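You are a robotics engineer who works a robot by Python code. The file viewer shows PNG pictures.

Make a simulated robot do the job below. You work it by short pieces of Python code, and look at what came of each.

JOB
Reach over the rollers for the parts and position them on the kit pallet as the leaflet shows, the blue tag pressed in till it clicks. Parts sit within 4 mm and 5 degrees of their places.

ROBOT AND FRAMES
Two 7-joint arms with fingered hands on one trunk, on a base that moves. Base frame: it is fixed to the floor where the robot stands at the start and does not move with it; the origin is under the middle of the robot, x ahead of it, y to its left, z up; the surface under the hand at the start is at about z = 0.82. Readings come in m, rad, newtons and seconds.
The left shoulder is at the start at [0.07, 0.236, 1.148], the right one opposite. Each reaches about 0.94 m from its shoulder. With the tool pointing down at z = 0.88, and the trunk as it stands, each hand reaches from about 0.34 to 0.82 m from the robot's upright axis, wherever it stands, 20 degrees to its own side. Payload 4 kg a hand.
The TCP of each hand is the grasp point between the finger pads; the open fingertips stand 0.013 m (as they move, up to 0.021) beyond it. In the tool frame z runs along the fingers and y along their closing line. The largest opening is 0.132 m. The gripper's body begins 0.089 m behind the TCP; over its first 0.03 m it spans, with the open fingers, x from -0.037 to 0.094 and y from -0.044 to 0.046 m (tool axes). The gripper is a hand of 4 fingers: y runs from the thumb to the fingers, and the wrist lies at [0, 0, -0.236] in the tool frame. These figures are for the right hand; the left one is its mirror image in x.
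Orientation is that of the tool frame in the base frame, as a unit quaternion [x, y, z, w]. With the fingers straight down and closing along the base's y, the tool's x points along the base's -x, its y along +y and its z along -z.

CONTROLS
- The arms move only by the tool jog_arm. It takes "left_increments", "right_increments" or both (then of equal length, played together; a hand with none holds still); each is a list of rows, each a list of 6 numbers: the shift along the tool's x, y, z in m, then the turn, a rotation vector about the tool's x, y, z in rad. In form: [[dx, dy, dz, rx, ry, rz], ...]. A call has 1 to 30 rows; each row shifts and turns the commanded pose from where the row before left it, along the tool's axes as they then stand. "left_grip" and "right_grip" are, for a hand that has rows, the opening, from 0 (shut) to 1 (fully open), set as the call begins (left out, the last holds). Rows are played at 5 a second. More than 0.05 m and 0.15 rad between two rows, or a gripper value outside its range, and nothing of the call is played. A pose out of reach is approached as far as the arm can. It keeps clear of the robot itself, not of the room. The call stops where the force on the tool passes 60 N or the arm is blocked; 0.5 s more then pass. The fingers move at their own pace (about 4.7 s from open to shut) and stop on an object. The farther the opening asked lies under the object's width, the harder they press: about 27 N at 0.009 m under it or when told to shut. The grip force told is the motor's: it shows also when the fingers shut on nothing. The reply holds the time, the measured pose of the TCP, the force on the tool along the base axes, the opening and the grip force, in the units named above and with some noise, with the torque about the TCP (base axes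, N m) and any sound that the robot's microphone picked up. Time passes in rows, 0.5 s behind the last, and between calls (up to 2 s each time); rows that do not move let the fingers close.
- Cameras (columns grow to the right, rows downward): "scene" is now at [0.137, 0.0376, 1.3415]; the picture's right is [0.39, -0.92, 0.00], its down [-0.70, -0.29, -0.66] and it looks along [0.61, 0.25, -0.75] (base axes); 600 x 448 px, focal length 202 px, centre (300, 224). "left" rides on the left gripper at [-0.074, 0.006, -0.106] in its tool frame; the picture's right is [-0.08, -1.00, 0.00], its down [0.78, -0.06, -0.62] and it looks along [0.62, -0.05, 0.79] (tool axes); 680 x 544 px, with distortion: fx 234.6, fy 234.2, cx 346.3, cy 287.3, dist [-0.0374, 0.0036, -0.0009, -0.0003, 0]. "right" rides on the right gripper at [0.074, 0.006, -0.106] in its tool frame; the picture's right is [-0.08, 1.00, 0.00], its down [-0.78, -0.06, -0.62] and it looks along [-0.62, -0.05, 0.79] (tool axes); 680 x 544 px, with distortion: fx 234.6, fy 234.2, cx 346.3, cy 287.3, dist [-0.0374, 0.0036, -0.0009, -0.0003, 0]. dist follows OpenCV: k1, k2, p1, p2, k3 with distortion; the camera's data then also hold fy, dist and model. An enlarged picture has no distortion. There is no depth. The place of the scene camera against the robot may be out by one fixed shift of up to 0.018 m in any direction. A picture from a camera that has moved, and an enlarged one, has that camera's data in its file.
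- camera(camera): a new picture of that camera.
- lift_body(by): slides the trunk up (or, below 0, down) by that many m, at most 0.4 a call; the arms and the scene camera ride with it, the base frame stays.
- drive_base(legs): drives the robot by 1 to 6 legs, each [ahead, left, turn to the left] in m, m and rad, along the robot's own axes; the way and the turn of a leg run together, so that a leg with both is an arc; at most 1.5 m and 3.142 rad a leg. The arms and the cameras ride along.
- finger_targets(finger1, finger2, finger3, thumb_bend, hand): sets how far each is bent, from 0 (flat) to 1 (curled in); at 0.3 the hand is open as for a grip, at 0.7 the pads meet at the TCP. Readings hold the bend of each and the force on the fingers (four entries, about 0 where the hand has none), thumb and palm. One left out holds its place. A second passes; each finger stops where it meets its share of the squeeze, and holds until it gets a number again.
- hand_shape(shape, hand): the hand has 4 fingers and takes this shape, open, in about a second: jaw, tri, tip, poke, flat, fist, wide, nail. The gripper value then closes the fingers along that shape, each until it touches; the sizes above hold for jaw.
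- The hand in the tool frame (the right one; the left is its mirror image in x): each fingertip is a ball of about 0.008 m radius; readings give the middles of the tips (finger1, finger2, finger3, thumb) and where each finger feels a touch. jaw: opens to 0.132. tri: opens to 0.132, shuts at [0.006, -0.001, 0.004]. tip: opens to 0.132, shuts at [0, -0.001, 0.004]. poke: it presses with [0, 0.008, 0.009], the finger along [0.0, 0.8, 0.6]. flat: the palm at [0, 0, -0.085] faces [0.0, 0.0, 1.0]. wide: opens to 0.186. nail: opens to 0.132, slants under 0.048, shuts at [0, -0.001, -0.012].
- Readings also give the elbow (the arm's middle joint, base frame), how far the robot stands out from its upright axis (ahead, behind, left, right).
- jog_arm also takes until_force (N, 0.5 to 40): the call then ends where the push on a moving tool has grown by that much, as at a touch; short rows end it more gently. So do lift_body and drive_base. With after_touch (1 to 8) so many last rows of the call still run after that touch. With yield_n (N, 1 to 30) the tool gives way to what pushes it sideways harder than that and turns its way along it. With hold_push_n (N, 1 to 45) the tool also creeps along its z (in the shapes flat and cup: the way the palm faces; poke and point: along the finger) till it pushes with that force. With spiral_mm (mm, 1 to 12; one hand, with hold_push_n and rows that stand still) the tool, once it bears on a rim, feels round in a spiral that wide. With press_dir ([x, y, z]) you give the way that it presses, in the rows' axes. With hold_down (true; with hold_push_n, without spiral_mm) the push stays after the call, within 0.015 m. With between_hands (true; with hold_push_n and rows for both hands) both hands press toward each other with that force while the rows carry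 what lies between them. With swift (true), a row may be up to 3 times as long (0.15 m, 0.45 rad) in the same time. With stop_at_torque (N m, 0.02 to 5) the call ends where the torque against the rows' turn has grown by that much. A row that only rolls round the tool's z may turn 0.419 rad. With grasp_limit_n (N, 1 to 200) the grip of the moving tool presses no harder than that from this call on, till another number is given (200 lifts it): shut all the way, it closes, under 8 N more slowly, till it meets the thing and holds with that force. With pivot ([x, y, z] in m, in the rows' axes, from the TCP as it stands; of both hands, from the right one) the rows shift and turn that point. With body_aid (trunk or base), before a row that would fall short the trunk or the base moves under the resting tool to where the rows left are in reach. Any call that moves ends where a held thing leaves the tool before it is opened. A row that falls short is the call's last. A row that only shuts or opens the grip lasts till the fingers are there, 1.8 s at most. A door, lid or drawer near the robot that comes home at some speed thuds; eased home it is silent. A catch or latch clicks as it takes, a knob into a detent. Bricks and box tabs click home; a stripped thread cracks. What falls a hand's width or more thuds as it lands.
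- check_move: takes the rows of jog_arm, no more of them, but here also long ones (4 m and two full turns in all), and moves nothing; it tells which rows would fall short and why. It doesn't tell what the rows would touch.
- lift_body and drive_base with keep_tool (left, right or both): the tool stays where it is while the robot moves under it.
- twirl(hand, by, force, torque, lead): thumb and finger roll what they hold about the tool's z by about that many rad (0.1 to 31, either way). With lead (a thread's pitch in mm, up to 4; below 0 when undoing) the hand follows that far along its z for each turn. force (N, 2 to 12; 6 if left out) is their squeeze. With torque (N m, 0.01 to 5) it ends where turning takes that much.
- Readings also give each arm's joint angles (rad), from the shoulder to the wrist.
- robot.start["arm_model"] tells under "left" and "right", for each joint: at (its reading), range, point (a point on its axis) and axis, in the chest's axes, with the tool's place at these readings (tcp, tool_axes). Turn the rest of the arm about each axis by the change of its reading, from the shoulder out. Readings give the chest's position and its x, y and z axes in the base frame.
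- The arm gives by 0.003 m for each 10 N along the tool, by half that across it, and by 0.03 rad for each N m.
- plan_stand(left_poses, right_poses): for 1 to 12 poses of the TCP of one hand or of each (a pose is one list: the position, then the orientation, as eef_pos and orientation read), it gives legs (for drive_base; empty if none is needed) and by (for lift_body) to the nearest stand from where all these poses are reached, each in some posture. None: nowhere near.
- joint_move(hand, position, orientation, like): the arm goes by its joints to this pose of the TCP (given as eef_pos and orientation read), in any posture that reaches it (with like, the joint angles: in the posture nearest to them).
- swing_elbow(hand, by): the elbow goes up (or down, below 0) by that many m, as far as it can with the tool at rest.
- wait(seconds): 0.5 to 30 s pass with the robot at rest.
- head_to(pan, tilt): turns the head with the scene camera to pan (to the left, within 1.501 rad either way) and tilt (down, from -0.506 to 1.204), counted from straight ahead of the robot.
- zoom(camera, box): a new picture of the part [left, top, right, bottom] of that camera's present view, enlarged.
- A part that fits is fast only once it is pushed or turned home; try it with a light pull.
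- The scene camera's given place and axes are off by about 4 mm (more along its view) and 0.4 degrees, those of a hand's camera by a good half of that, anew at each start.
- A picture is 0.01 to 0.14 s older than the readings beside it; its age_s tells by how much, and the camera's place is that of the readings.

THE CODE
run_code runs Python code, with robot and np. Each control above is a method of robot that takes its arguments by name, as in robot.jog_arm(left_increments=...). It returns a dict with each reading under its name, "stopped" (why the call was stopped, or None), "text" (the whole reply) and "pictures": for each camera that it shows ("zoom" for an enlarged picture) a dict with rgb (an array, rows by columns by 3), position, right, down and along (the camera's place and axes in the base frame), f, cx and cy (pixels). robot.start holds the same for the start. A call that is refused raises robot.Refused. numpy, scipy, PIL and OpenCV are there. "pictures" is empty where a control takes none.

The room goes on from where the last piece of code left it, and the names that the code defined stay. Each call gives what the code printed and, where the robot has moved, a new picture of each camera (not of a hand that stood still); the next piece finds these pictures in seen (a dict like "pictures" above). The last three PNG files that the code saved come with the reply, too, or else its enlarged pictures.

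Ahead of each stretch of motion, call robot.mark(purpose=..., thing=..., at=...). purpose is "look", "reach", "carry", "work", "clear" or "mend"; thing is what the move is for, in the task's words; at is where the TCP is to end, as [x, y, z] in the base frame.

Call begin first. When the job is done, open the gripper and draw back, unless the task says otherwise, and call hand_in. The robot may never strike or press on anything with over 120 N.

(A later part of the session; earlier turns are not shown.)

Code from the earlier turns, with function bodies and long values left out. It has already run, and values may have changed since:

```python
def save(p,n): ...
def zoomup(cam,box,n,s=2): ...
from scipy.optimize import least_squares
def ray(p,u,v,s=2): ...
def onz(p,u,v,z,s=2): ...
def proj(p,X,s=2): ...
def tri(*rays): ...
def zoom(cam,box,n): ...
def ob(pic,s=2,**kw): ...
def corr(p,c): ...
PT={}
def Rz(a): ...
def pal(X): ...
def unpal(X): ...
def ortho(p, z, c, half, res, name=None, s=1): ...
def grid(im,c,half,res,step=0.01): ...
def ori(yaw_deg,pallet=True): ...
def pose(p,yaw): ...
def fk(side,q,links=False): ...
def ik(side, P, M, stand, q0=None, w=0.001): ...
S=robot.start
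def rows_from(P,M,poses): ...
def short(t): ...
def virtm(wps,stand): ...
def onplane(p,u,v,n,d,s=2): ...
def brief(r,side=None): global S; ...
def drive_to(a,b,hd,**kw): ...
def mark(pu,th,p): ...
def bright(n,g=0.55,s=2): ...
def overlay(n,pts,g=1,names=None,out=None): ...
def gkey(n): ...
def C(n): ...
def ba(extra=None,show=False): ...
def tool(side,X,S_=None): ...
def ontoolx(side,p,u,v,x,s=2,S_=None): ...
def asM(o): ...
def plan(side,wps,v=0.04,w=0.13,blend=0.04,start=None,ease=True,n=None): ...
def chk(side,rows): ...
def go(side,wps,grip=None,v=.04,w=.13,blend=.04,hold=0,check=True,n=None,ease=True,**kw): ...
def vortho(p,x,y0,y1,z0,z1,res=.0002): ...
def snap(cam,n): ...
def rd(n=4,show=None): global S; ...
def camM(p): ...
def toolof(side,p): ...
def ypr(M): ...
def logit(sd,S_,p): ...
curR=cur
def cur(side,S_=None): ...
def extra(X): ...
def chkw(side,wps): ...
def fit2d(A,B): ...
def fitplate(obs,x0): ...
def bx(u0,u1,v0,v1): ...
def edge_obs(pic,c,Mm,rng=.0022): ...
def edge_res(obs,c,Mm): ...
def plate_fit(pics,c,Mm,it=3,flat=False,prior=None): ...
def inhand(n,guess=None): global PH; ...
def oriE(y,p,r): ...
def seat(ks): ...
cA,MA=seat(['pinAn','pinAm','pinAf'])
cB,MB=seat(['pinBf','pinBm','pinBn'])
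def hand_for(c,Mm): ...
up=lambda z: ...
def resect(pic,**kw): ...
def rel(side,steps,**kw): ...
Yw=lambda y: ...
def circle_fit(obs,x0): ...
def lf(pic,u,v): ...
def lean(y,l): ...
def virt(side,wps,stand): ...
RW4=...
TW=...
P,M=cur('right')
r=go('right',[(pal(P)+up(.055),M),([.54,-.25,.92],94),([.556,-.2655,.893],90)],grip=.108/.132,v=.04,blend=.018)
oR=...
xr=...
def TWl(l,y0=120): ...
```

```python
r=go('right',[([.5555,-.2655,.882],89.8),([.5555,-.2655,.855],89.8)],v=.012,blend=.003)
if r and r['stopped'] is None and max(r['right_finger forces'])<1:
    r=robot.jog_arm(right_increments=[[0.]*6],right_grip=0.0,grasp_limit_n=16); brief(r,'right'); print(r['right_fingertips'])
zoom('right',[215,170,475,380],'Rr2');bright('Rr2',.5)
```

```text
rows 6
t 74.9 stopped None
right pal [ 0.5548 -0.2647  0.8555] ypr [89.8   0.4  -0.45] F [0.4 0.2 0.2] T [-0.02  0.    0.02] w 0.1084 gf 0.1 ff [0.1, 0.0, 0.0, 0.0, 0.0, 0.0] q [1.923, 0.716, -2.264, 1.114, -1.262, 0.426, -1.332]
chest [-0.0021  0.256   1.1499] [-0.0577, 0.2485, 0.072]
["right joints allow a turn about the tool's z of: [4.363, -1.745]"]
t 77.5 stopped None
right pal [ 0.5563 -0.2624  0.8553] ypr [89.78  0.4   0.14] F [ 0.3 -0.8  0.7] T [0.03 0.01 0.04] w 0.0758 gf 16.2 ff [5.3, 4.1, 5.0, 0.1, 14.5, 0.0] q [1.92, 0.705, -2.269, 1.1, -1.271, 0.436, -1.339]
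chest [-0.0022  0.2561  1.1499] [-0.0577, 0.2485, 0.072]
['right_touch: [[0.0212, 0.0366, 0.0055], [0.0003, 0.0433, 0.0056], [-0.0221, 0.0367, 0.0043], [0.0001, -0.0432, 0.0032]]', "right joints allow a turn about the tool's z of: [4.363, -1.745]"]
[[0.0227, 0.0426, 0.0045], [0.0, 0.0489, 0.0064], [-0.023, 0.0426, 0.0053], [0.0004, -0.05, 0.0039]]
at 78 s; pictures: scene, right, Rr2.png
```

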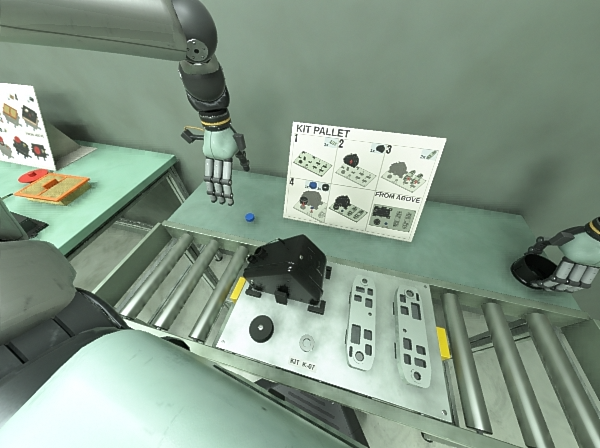

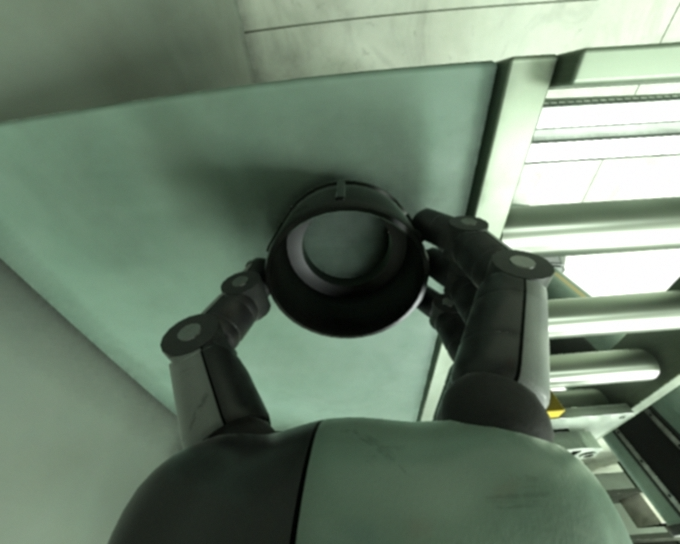

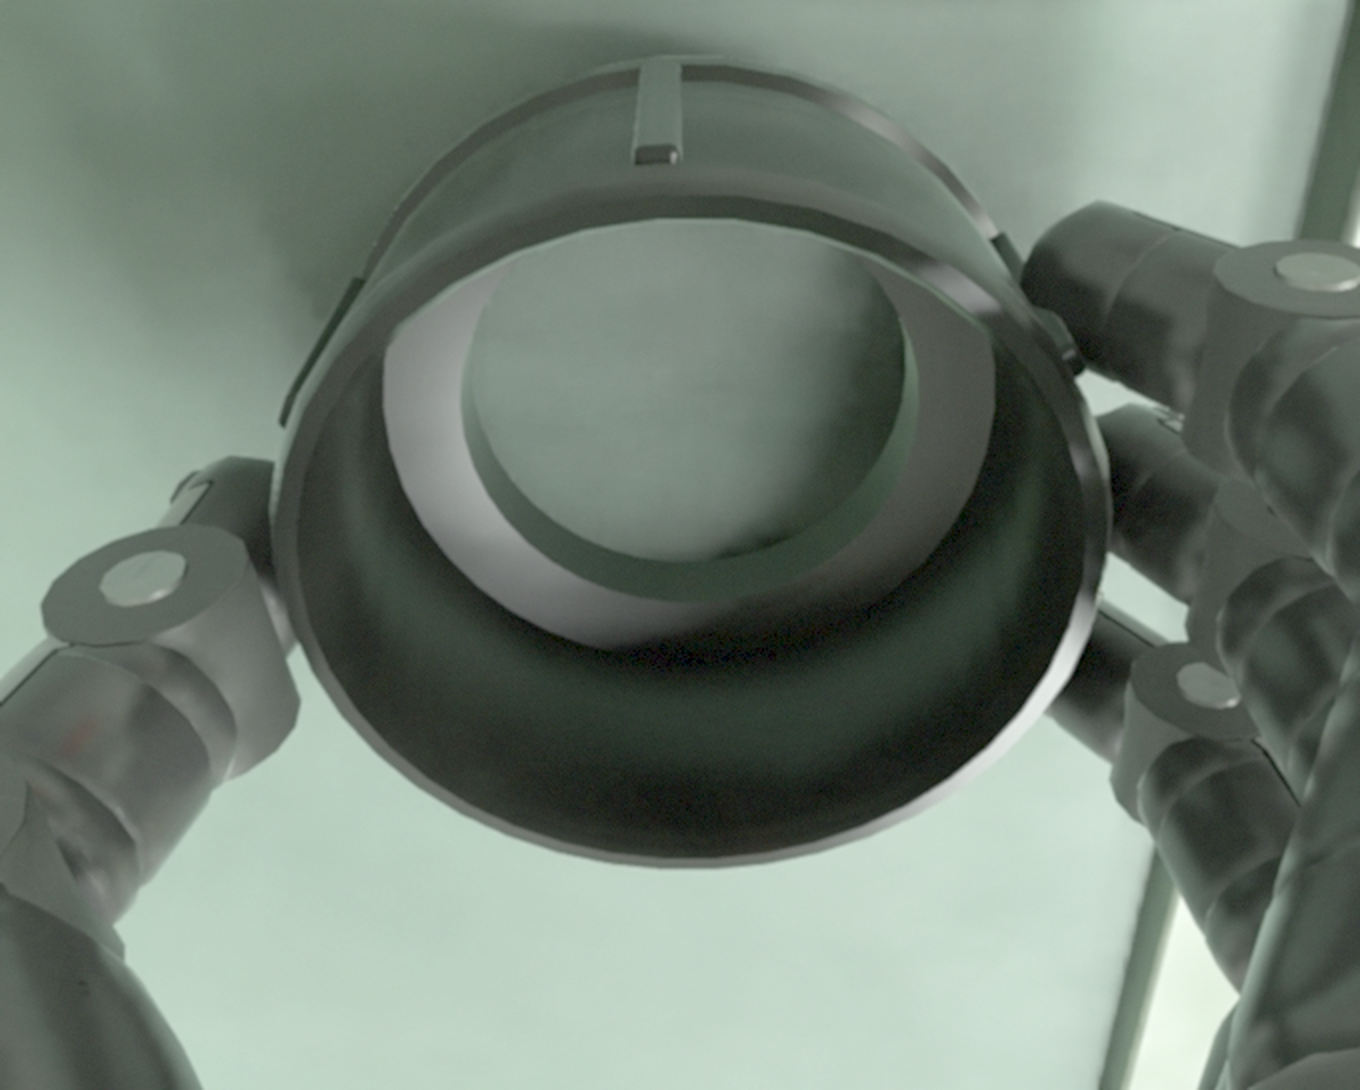

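```python
Pr,Mr=cur('right')
mark('carry','black ring',[.2377,.396,.868])
r=go('right',[([.555,-.263,.895],90),([.52,.10,.915],52)],v=.025,w=.08,blend=.015)
if r and r['stopped'] is None:
    r=drive_to(-.16,.25,.085)
    zoom('right',[215,170,475,380],'Rr3');bright('Rr3',.5)
    print(chkw('right',RW4[4:]),chkw('left',TWl(15)))
```

```text
rows 18
t 82.2 stopped None
right pal [0.5205 0.0971 0.9162] ypr [52.16 -0.27  0.26] F [-0.3  0.6 -1.4] T [ 0.01 -0.01  0.02] w 0.0761 gf 15.9 ff [5.6, 4.2, 5.6, 0.0, 15.1, 0.0] q [2.058, 0.323, -2.023, 1.663, -1.234, 0.431, 0.26]
chest [-0.0021  0.258   1.1484] [-0.0577, 0.2485, 0.072]
['right_touch: [[0.0206, 0.0379, 0.0054], [-0.0007, 0.0426, 0.0058], [-0.0219, 0.0373, 0.0049], [0.0004, -0.0439, 0.0041]]', "right joints allow a turn about the tool's z of: [2.793, -3.491]"]
leg [-0.1555 -0.0285] 0.016442815065366198
t 84.2 stopped None
left pal [0.3635 0.5658 1.0009] ypr [90.89  0.14 -0.11] F [-0.2  0.5  0.5] T [0.02 0.02 0.03] w 0.1253 gf 0.1 ff [0.0, 0.1, 0.0, 0.1, 0.0, 0.0] q [-0.468, 2.325, 0.51, 1.871, -1.251, 0.592, -0.667]
right pal [0.3657 0.0988 0.9166] ypr [52.65 -0.16 -0.26] F [ 0.1  0.1 -0.8] T [0.03 0.03 0.01] w 0.0761 gf 16.6 ff [5.4, 4.2, 5.5, 0.1, 15.3, 0.1] q [2.058, 0.318, -2.023, 1.665, -1.237, 0.426, 0.272]
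chest [-0.16    0.2504  1.1476] [-0.2124, 0.2115, 0.084]
['right_touch: [[0.0214, 0.0366, 0.0046], [0.0001, 0.0427, 0.0063], [-0.0221, 0.0377, 0.0052], [-0.0001, -0.0434, 0.0041]]']
ok ok
at 84 s; pictures: scene, right, left, Rr3.png
```

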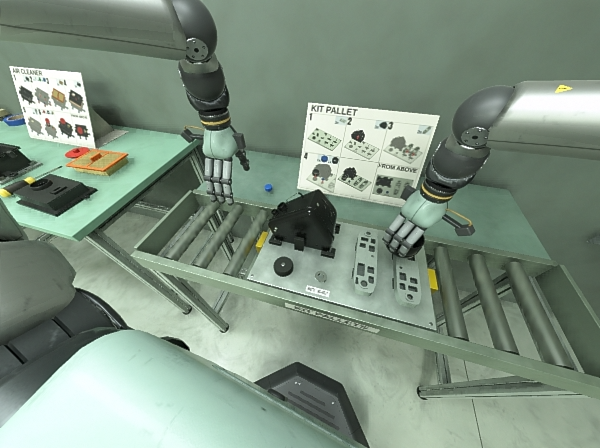

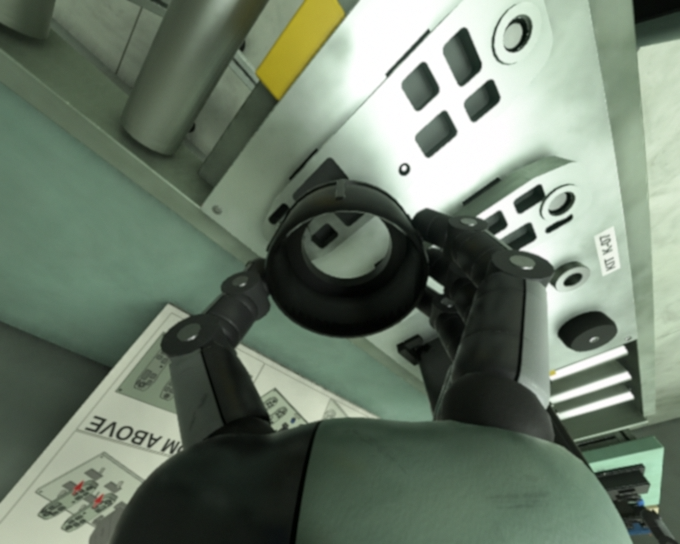

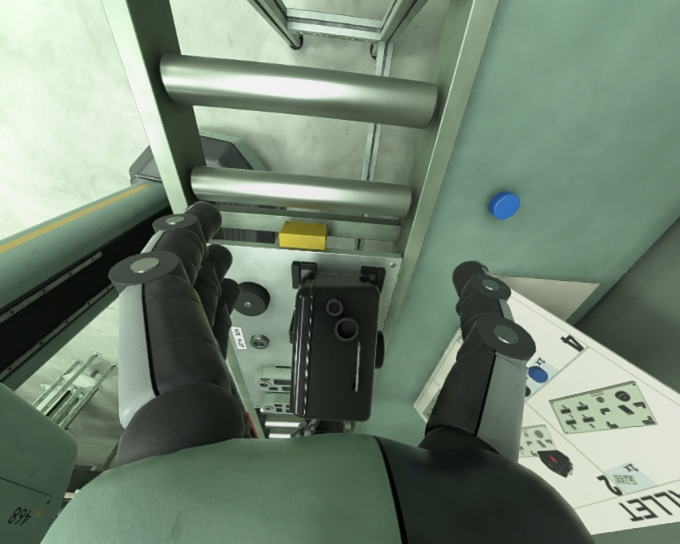

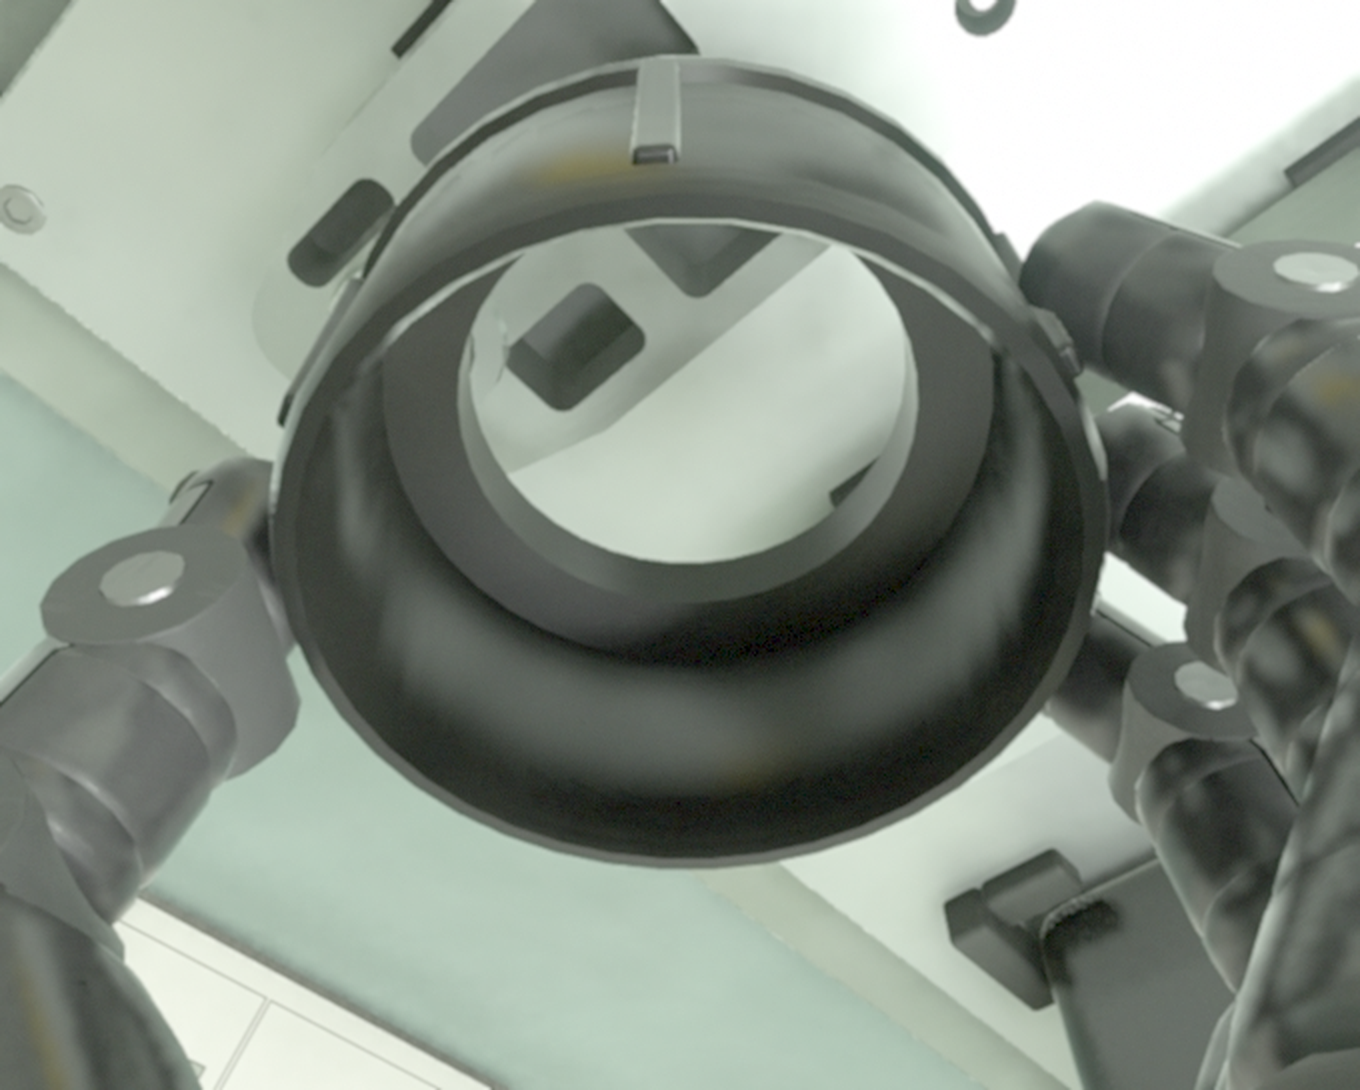

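```python
zoom('left',[475,180,535,232],'Ltag3');bright('Ltag3',.8)
zoom('left',[220,240,410,425],'Lh5');overlay('Lh5',[v for k,v in PT.items() if k[:3] in('scr','soc','bos')],.6)
Mt=oriE(.3,.4,0)
r=go('right',[([.25,.17,.916],14),([.233,.27,.914],Mt),([.2365,.396,.908],Mt),([.2377,.396,.896],Mt)],v=.025,w=.09,blend=.012)
if r:
    zoom('right',[200,130,520,380],'Rr4');overlay('Rr4',[v for k,v in PT.items() if k[:3] in('scr','soc','bos')],.5)
```

```text
rows 19
t 88.5 stopped None
right pal [0.2363 0.3958 0.8965] ypr [0.46 0.69 0.11] F [-0.  -0.7 -1.3] T [-0.01 -0.02  0.  ] w 0.0761 gf 16.3 ff [5.5, 4.4, 5.5, 0.0, 15.3, 0.1] q [2.021, -0.342, -1.796, 1.499, -1.21, 0.454, 1.747]
chest [-0.1605  0.2511  1.1467] [-0.2123, 0.2115, 0.084]
['right_touch: [[0.0214, 0.0372, 0.0049], [-0.0004, 0.0434, 0.0063], [-0.0226, 0.0373, 0.006], [-0.0002, -0.0434, 0.0041]]', "right joints allow a turn about the tool's z of: [1.222, -0.524]"]
at 88 s; pictures: scene, right, Ltag3.png, Lh5.png, Rr4.png
```

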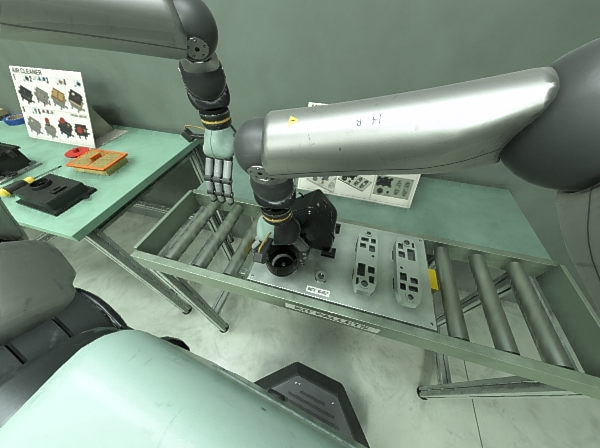

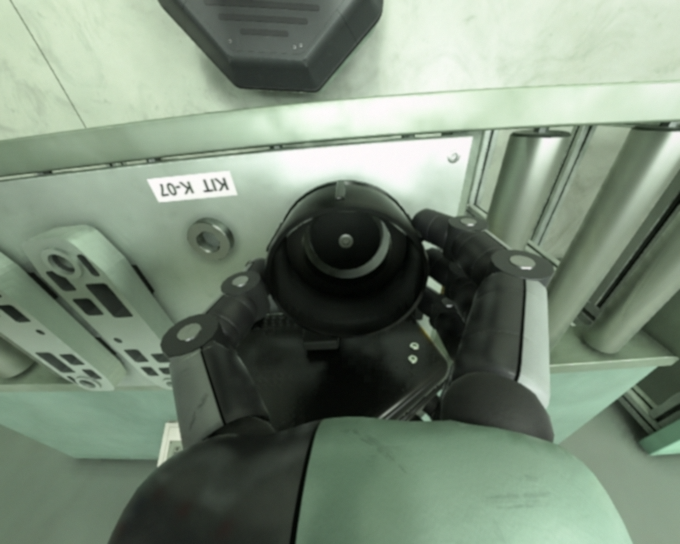

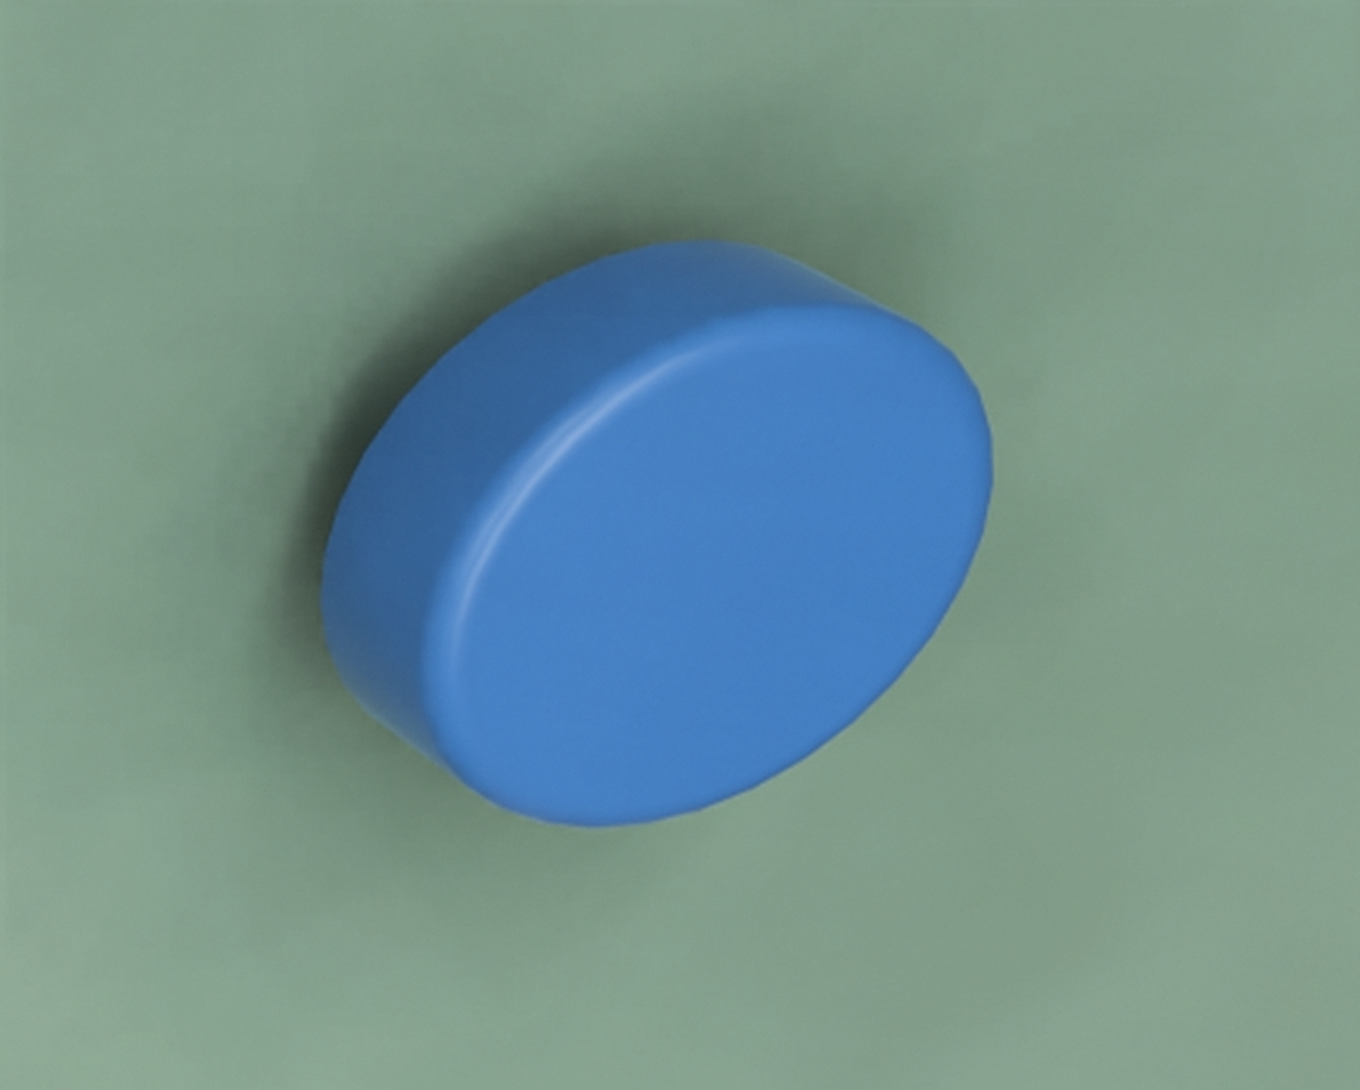

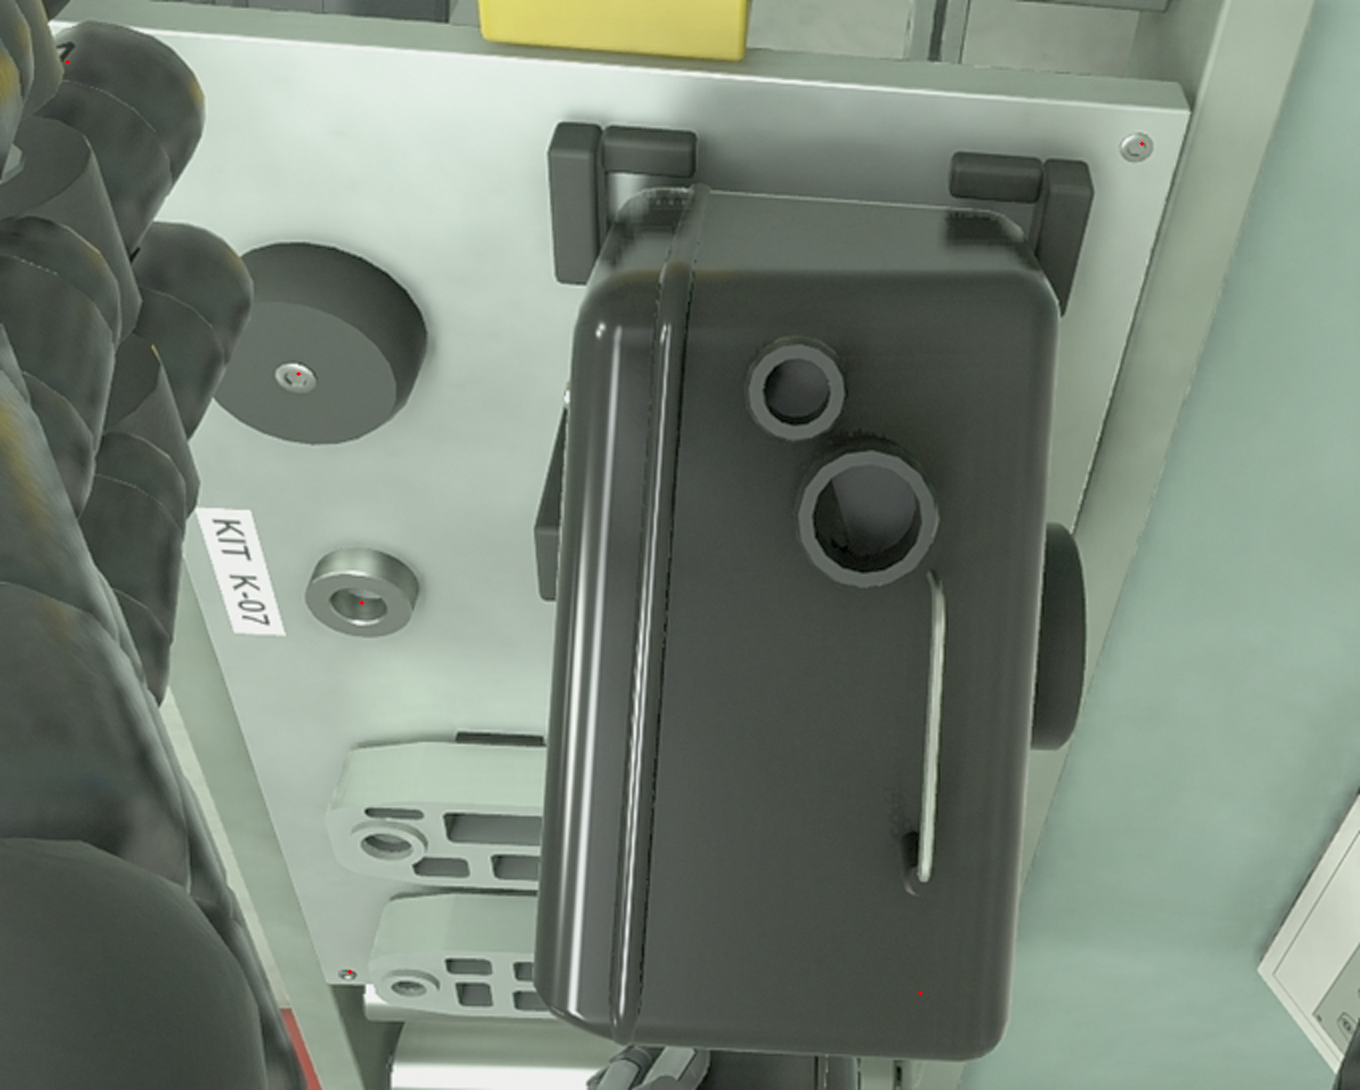

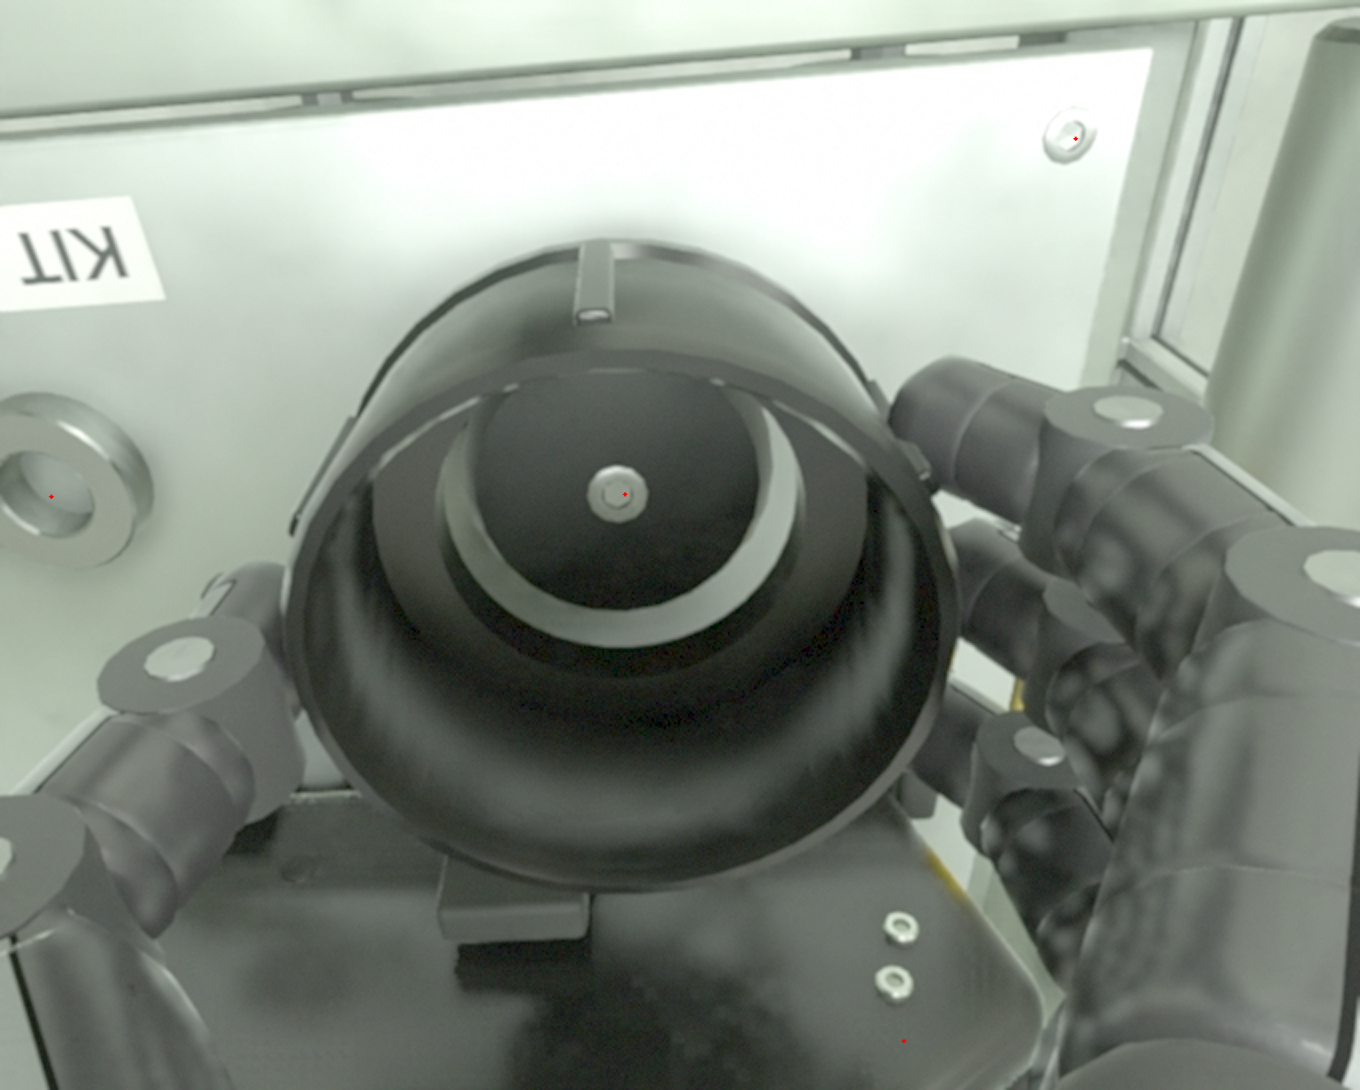

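```python
P,M=cur('right')
def circ_fixr(pic,pts,rad,x0):
    s=least_squares(lambda x:[(np.hypot(*(onz(C(pic),u,v,x[2])[:2]-x[:2]))-rad)*1000 for u,v in pts],x0); print('circ',pal(s.x),np.round(s.fun,1)); return s.x
cb=circ_fixr('Rr4',[(444,500),(470,578),(535,630),(620,648),(700,630),(770,575),(799,490),(783,425)],.0289,P-up(.036))
ct=circ_fixr('Rr4',[(284,620),(320,735),(440,848),(620,892),(800,845),(920,740),(960,590),(610,351),(400,420),(830,410)],.0411,P+up(.011))
bs=onz(C('Rr4'),618,494,PT['boss'][2]); d=pal(bs-cb); print(pal(P),pal(bs),d*1000)
if np.abs(d[:2]).max()<.004:
    r=rel('right',[[d[0],d[1],-.004],[d[0],d[1],-.032]],v=.004,blend=.001,ease=False,until_force=4)
    zoom('right',[200,130,520,380],'Rr5');overlay('Rr5',[v for k,v in PT.items() if k[:3] in('scr','soc','bos')],.5)
    zoom('left',[215,255,315,365],'Lr5');bright('Lr5',.5)
```

```text
circ [0.2359 0.395  0.8615] [-0.3  0.4  0.1 -0.2 -0.3  0.2  0.2 -0.2]
circ [0.2365 0.3951 0.9073] [ 0.5 -0.1 -0.   0.1 -0.6  0.1  0.8 -0.3 -0.2 -0.3]
[0.2363 0.3958 0.8965] [0.2378 0.3946 0.8538] [ 1.8682 -0.3967 -7.6837]
rows 9
t 90.8 stopped stopped in row 9 (right hand): the force on the tool changed by as much as was asked; the commanded pose now lies on the row's line, as far along as the tool got
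right pal [0.2367 0.3965 0.8701] ypr [0.35 0.59 0.08] F [0.7 1.2 0.6] T [-0.   -0.02  0.  ] w 0.076 gf 16.4 ff [5.7, 4.6, 5.9, 0.1, 15.8, 0.0] q [1.97, -0.353, -1.833, 1.496, -1.187, 0.407, 1.747]
chest [-0.1606  0.2512  1.1467] [-0.2123, 0.2115, 0.084]
['right_touch: [[0.0201, 0.0368, 0.0048], [-0.0005, 0.0424, 0.0052], [-0.0213, 0.0374, 0.0052], [-0.0002, -0.0441, 0.0039]]', "right joints allow a turn about the tool's z of: [1.396, -0.524]", "stopped in row 9 (right hand): the force on the tool changed by as much as was asked; the commanded pose now lies on the row's line, as far along as the tool got"]
at 91 s; pictures: scene, right, Rr5.png, Lr5.png
```

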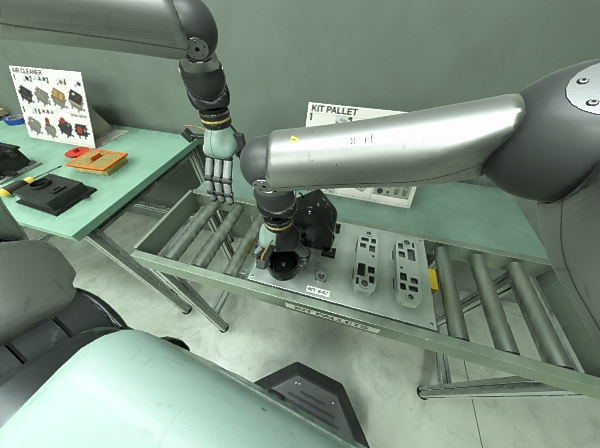

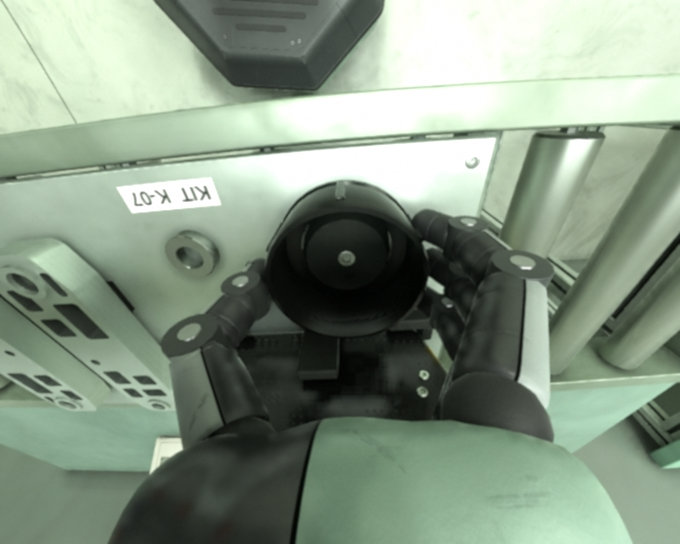

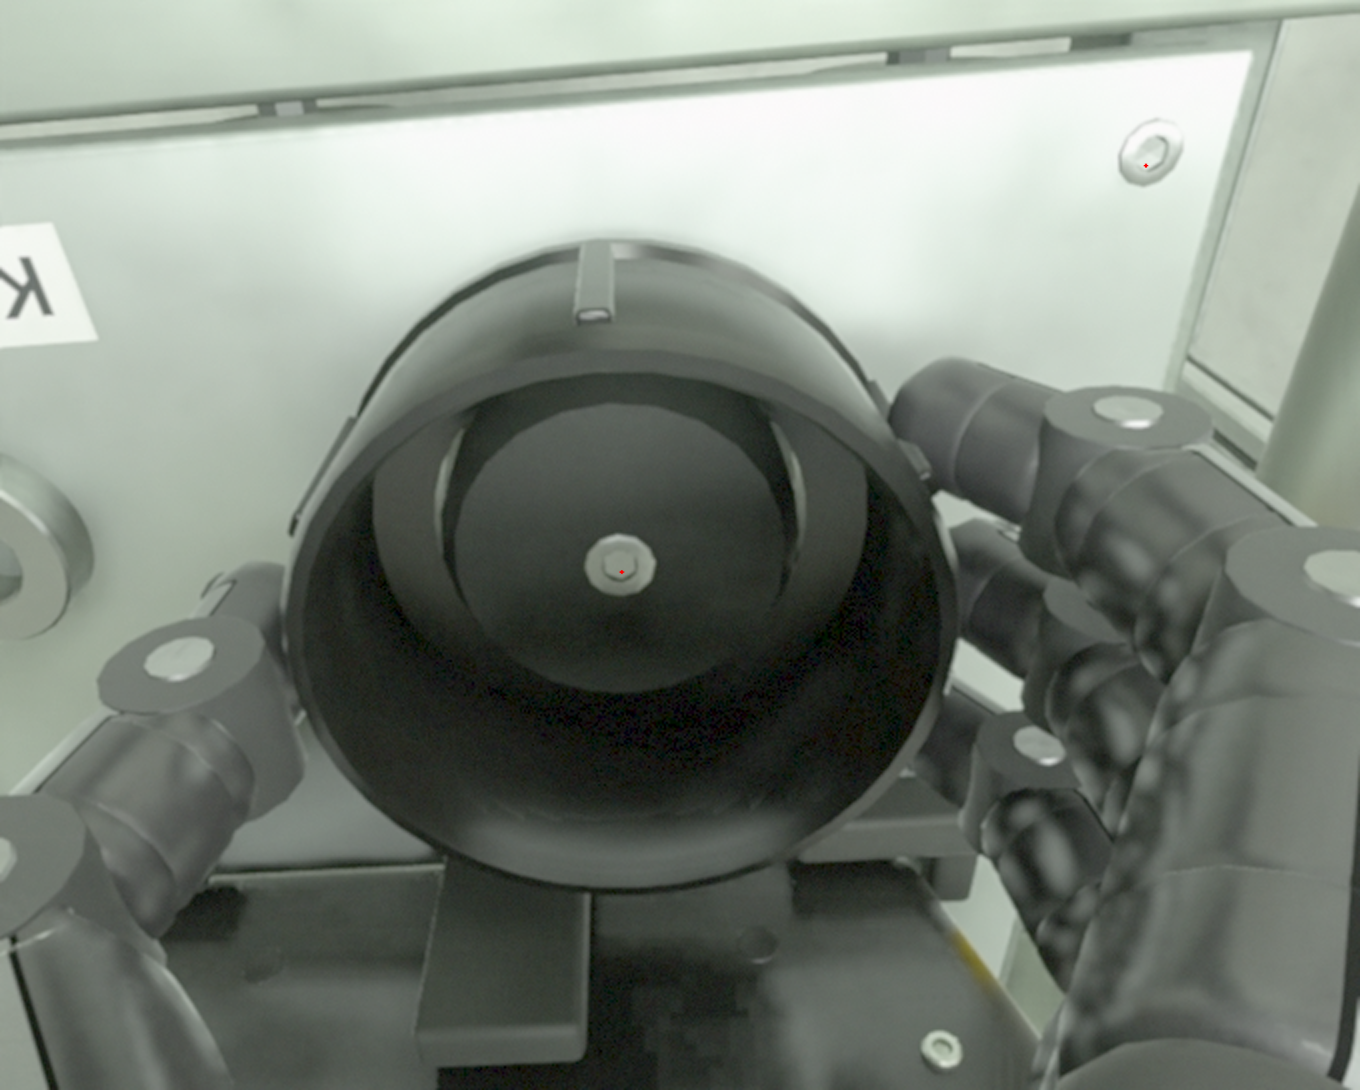

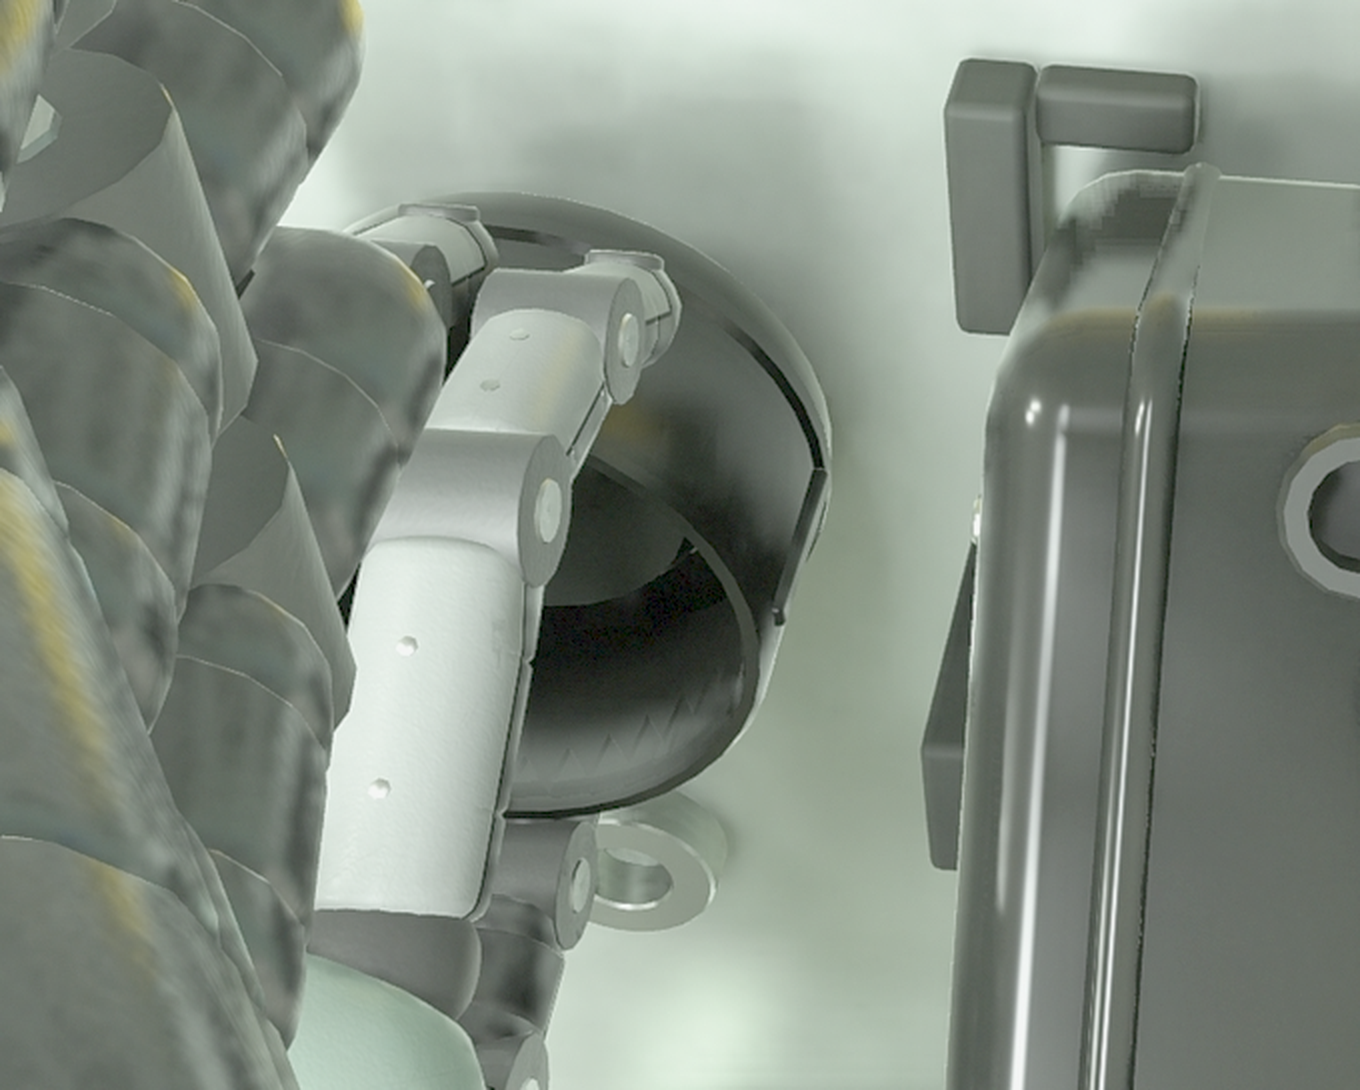

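```python
P,M=cur('right')
mark('clear','black ring',[.24,.06,.97])
r=robot.jog_arm(right_increments=[[0.]*6],right_grip=.106/.132); brief(r,'right')
r=go('right',[(pal(P)+[-.002,0,.055],M),([.23,.22,.945],12),([.24,.06,.97],85)],v=.035,blend=.015)
ob('Ltag3',tag=(708,566)); ob('Lh5',scrFL=(1136,148),boss=(295,378),sock=(359,603),scrNR=(347,975))
ob('Rr4',scrNL=(1069,136),boss=(618,494),sock=(45,494))
ba(extra); print(pal(PT['tag']),pal(PT['sock']))
xt=circle_fit([('Ltag2',u,v,2) for u,v in [(951,545),(860,790),(625,891),(410,800),(328,590),(660,243),(870,325)]]+[('Ltag3',u,v,2) for u,v in [(992,465),(930,635),(760,787),(595,827),(460,780),(424,670),(830,305)]],np.r_[PT['tag'],.014])
print('cap bottom',circ_fixr('Ltag3',[(321,600),(350,480),(460,345),(590,262),(700,240)],xt[3],PT['tag']-up(.012)))
zoom('scene',[240,185,400,315],'Sall');bright('Sall',.6)
zoom('right',[290,300,410,400],'Rs0');bright('Rs0',.6)
```

```text
t 93.1 stopped None
right pal [0.2377 0.3954 0.8708] ypr [0.41 0.56 0.16] F [ 0.4 -0.3 -0.2] T [-0.01  0.    0.  ] w 0.1068 gf 0.1 ff [0.1, 0.0, 0.0, 0.1, 0.0, 0.0] q [1.972, -0.349, -1.829, 1.499, -1.189, 0.407, 1.749]
chest [-0.1606  0.2513  1.1467] [-0.2123, 0.2115, 0.084]
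["right joints allow a turn about the tool's z of: [1.222, -0.524]"]
rows 19
t 97.3 stopped None
right pal [0.2391 0.0601 0.9704] ypr [85.08 -0.11 -0.  ] F [0.1 0.3 0.7] T [-0.02  0.    0.03] w 0.1068 gf 0.0 ff [0.1, 0.0, 0.0, 0.0, 0.1, 0.0] q [2.349, 0.565, -2.044, 2.176, -1.182, 0.513, -0.047]
chest [-0.1613  0.2491  1.148 ] [-0.2123, 0.2115, 0.084]
["right joints allow a turn about the tool's z of: [2.967, -2.967]"]
rms mm 0.2557077487382714 worst [('pinBn', 'Lpal2', 0.8), ('pinBm', 'Lpal2', 0.79), ('pinAf', 'Sh3', 0.65), ('scrFL', 'Sp1', 0.62)]
{'scene': array([-0.0058, -0.0031,  0.009 ,  0.    , -0.0004, -0.0023]), 'left': array([ 0.0003, -0.0001,  0.0023, -0.0034,  0.0044, -0.0007]), 'right': array([-0.0017,  0.0009, -0.001 ,  0.0001,  0.0036, -0.001 ])}
jit [('left', array([ 0.4, -0. ,  0. ,  0.5,  0.8,  0.4])), ('left', array([ 0.4,  0.2, -0. , -1.2,  0.8,  0. ])), ('left', array([ 0.3, -0.1, -0.1,  0.5,  0.2,  0. ])), ('left', array([-0.2, -0. , -0. ,  0.2, -0.5,  0.2])), ('left', array([-0.2, -0.2, -0.1,  0.4, -0.3, -0.2])), ('left', array([-0.2,  0.1,  0.2, -0.7, -0.2, -0.5])), ('left', array([-0.5,  0.1,  0.1, -0.1, -0.5, -0. ])), ('right', array([ 0.5,  0.2,  0.1, -0.2,  0.5,  0.1])), ('right', array([-0. , -0.2,  0.4,  0. ,  0. ,  0.3])), ('right', array([-0.5, -0.1,  0.3,  0.5, -1. , -0.1])), ('right', array([-0.2,  0.3, -0.5, -0.3, -0.5, -0.2])), ('right', array([ 0.2, -0. , -0.4, -0.1,  1.4, -0.2])), ('scene', array([ 0.1,  0.1,  0.2,  0.1,  0.3, -0.2])), ('scene', array([ 0.3, -0.2, -0.6,  0.6,  0.3, -0.5])), ('scene', array([-0.4,  0. ,  0.3, -0.6, -0.6,  0.6]))]
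[0.5525 0.5644 0.8392] [0.2366 0.2905 0.8428]
circle [0.5528 0.5641 0.8389] 0.014898510122907844 [-0.2  0.1 -0.1  0.   0.  -0.1  0.2 -0.  -0.   0.2 -0.1  0.1 -0.   0. ]
circ [0.5491 0.5654 0.8325] [-0.   0.1 -0.1  0.1 -0. ]
cap bottom [0.4207 0.6665 0.8325]
at 97 s; pictures: scene, right, Sall.png, Rs0.png
```

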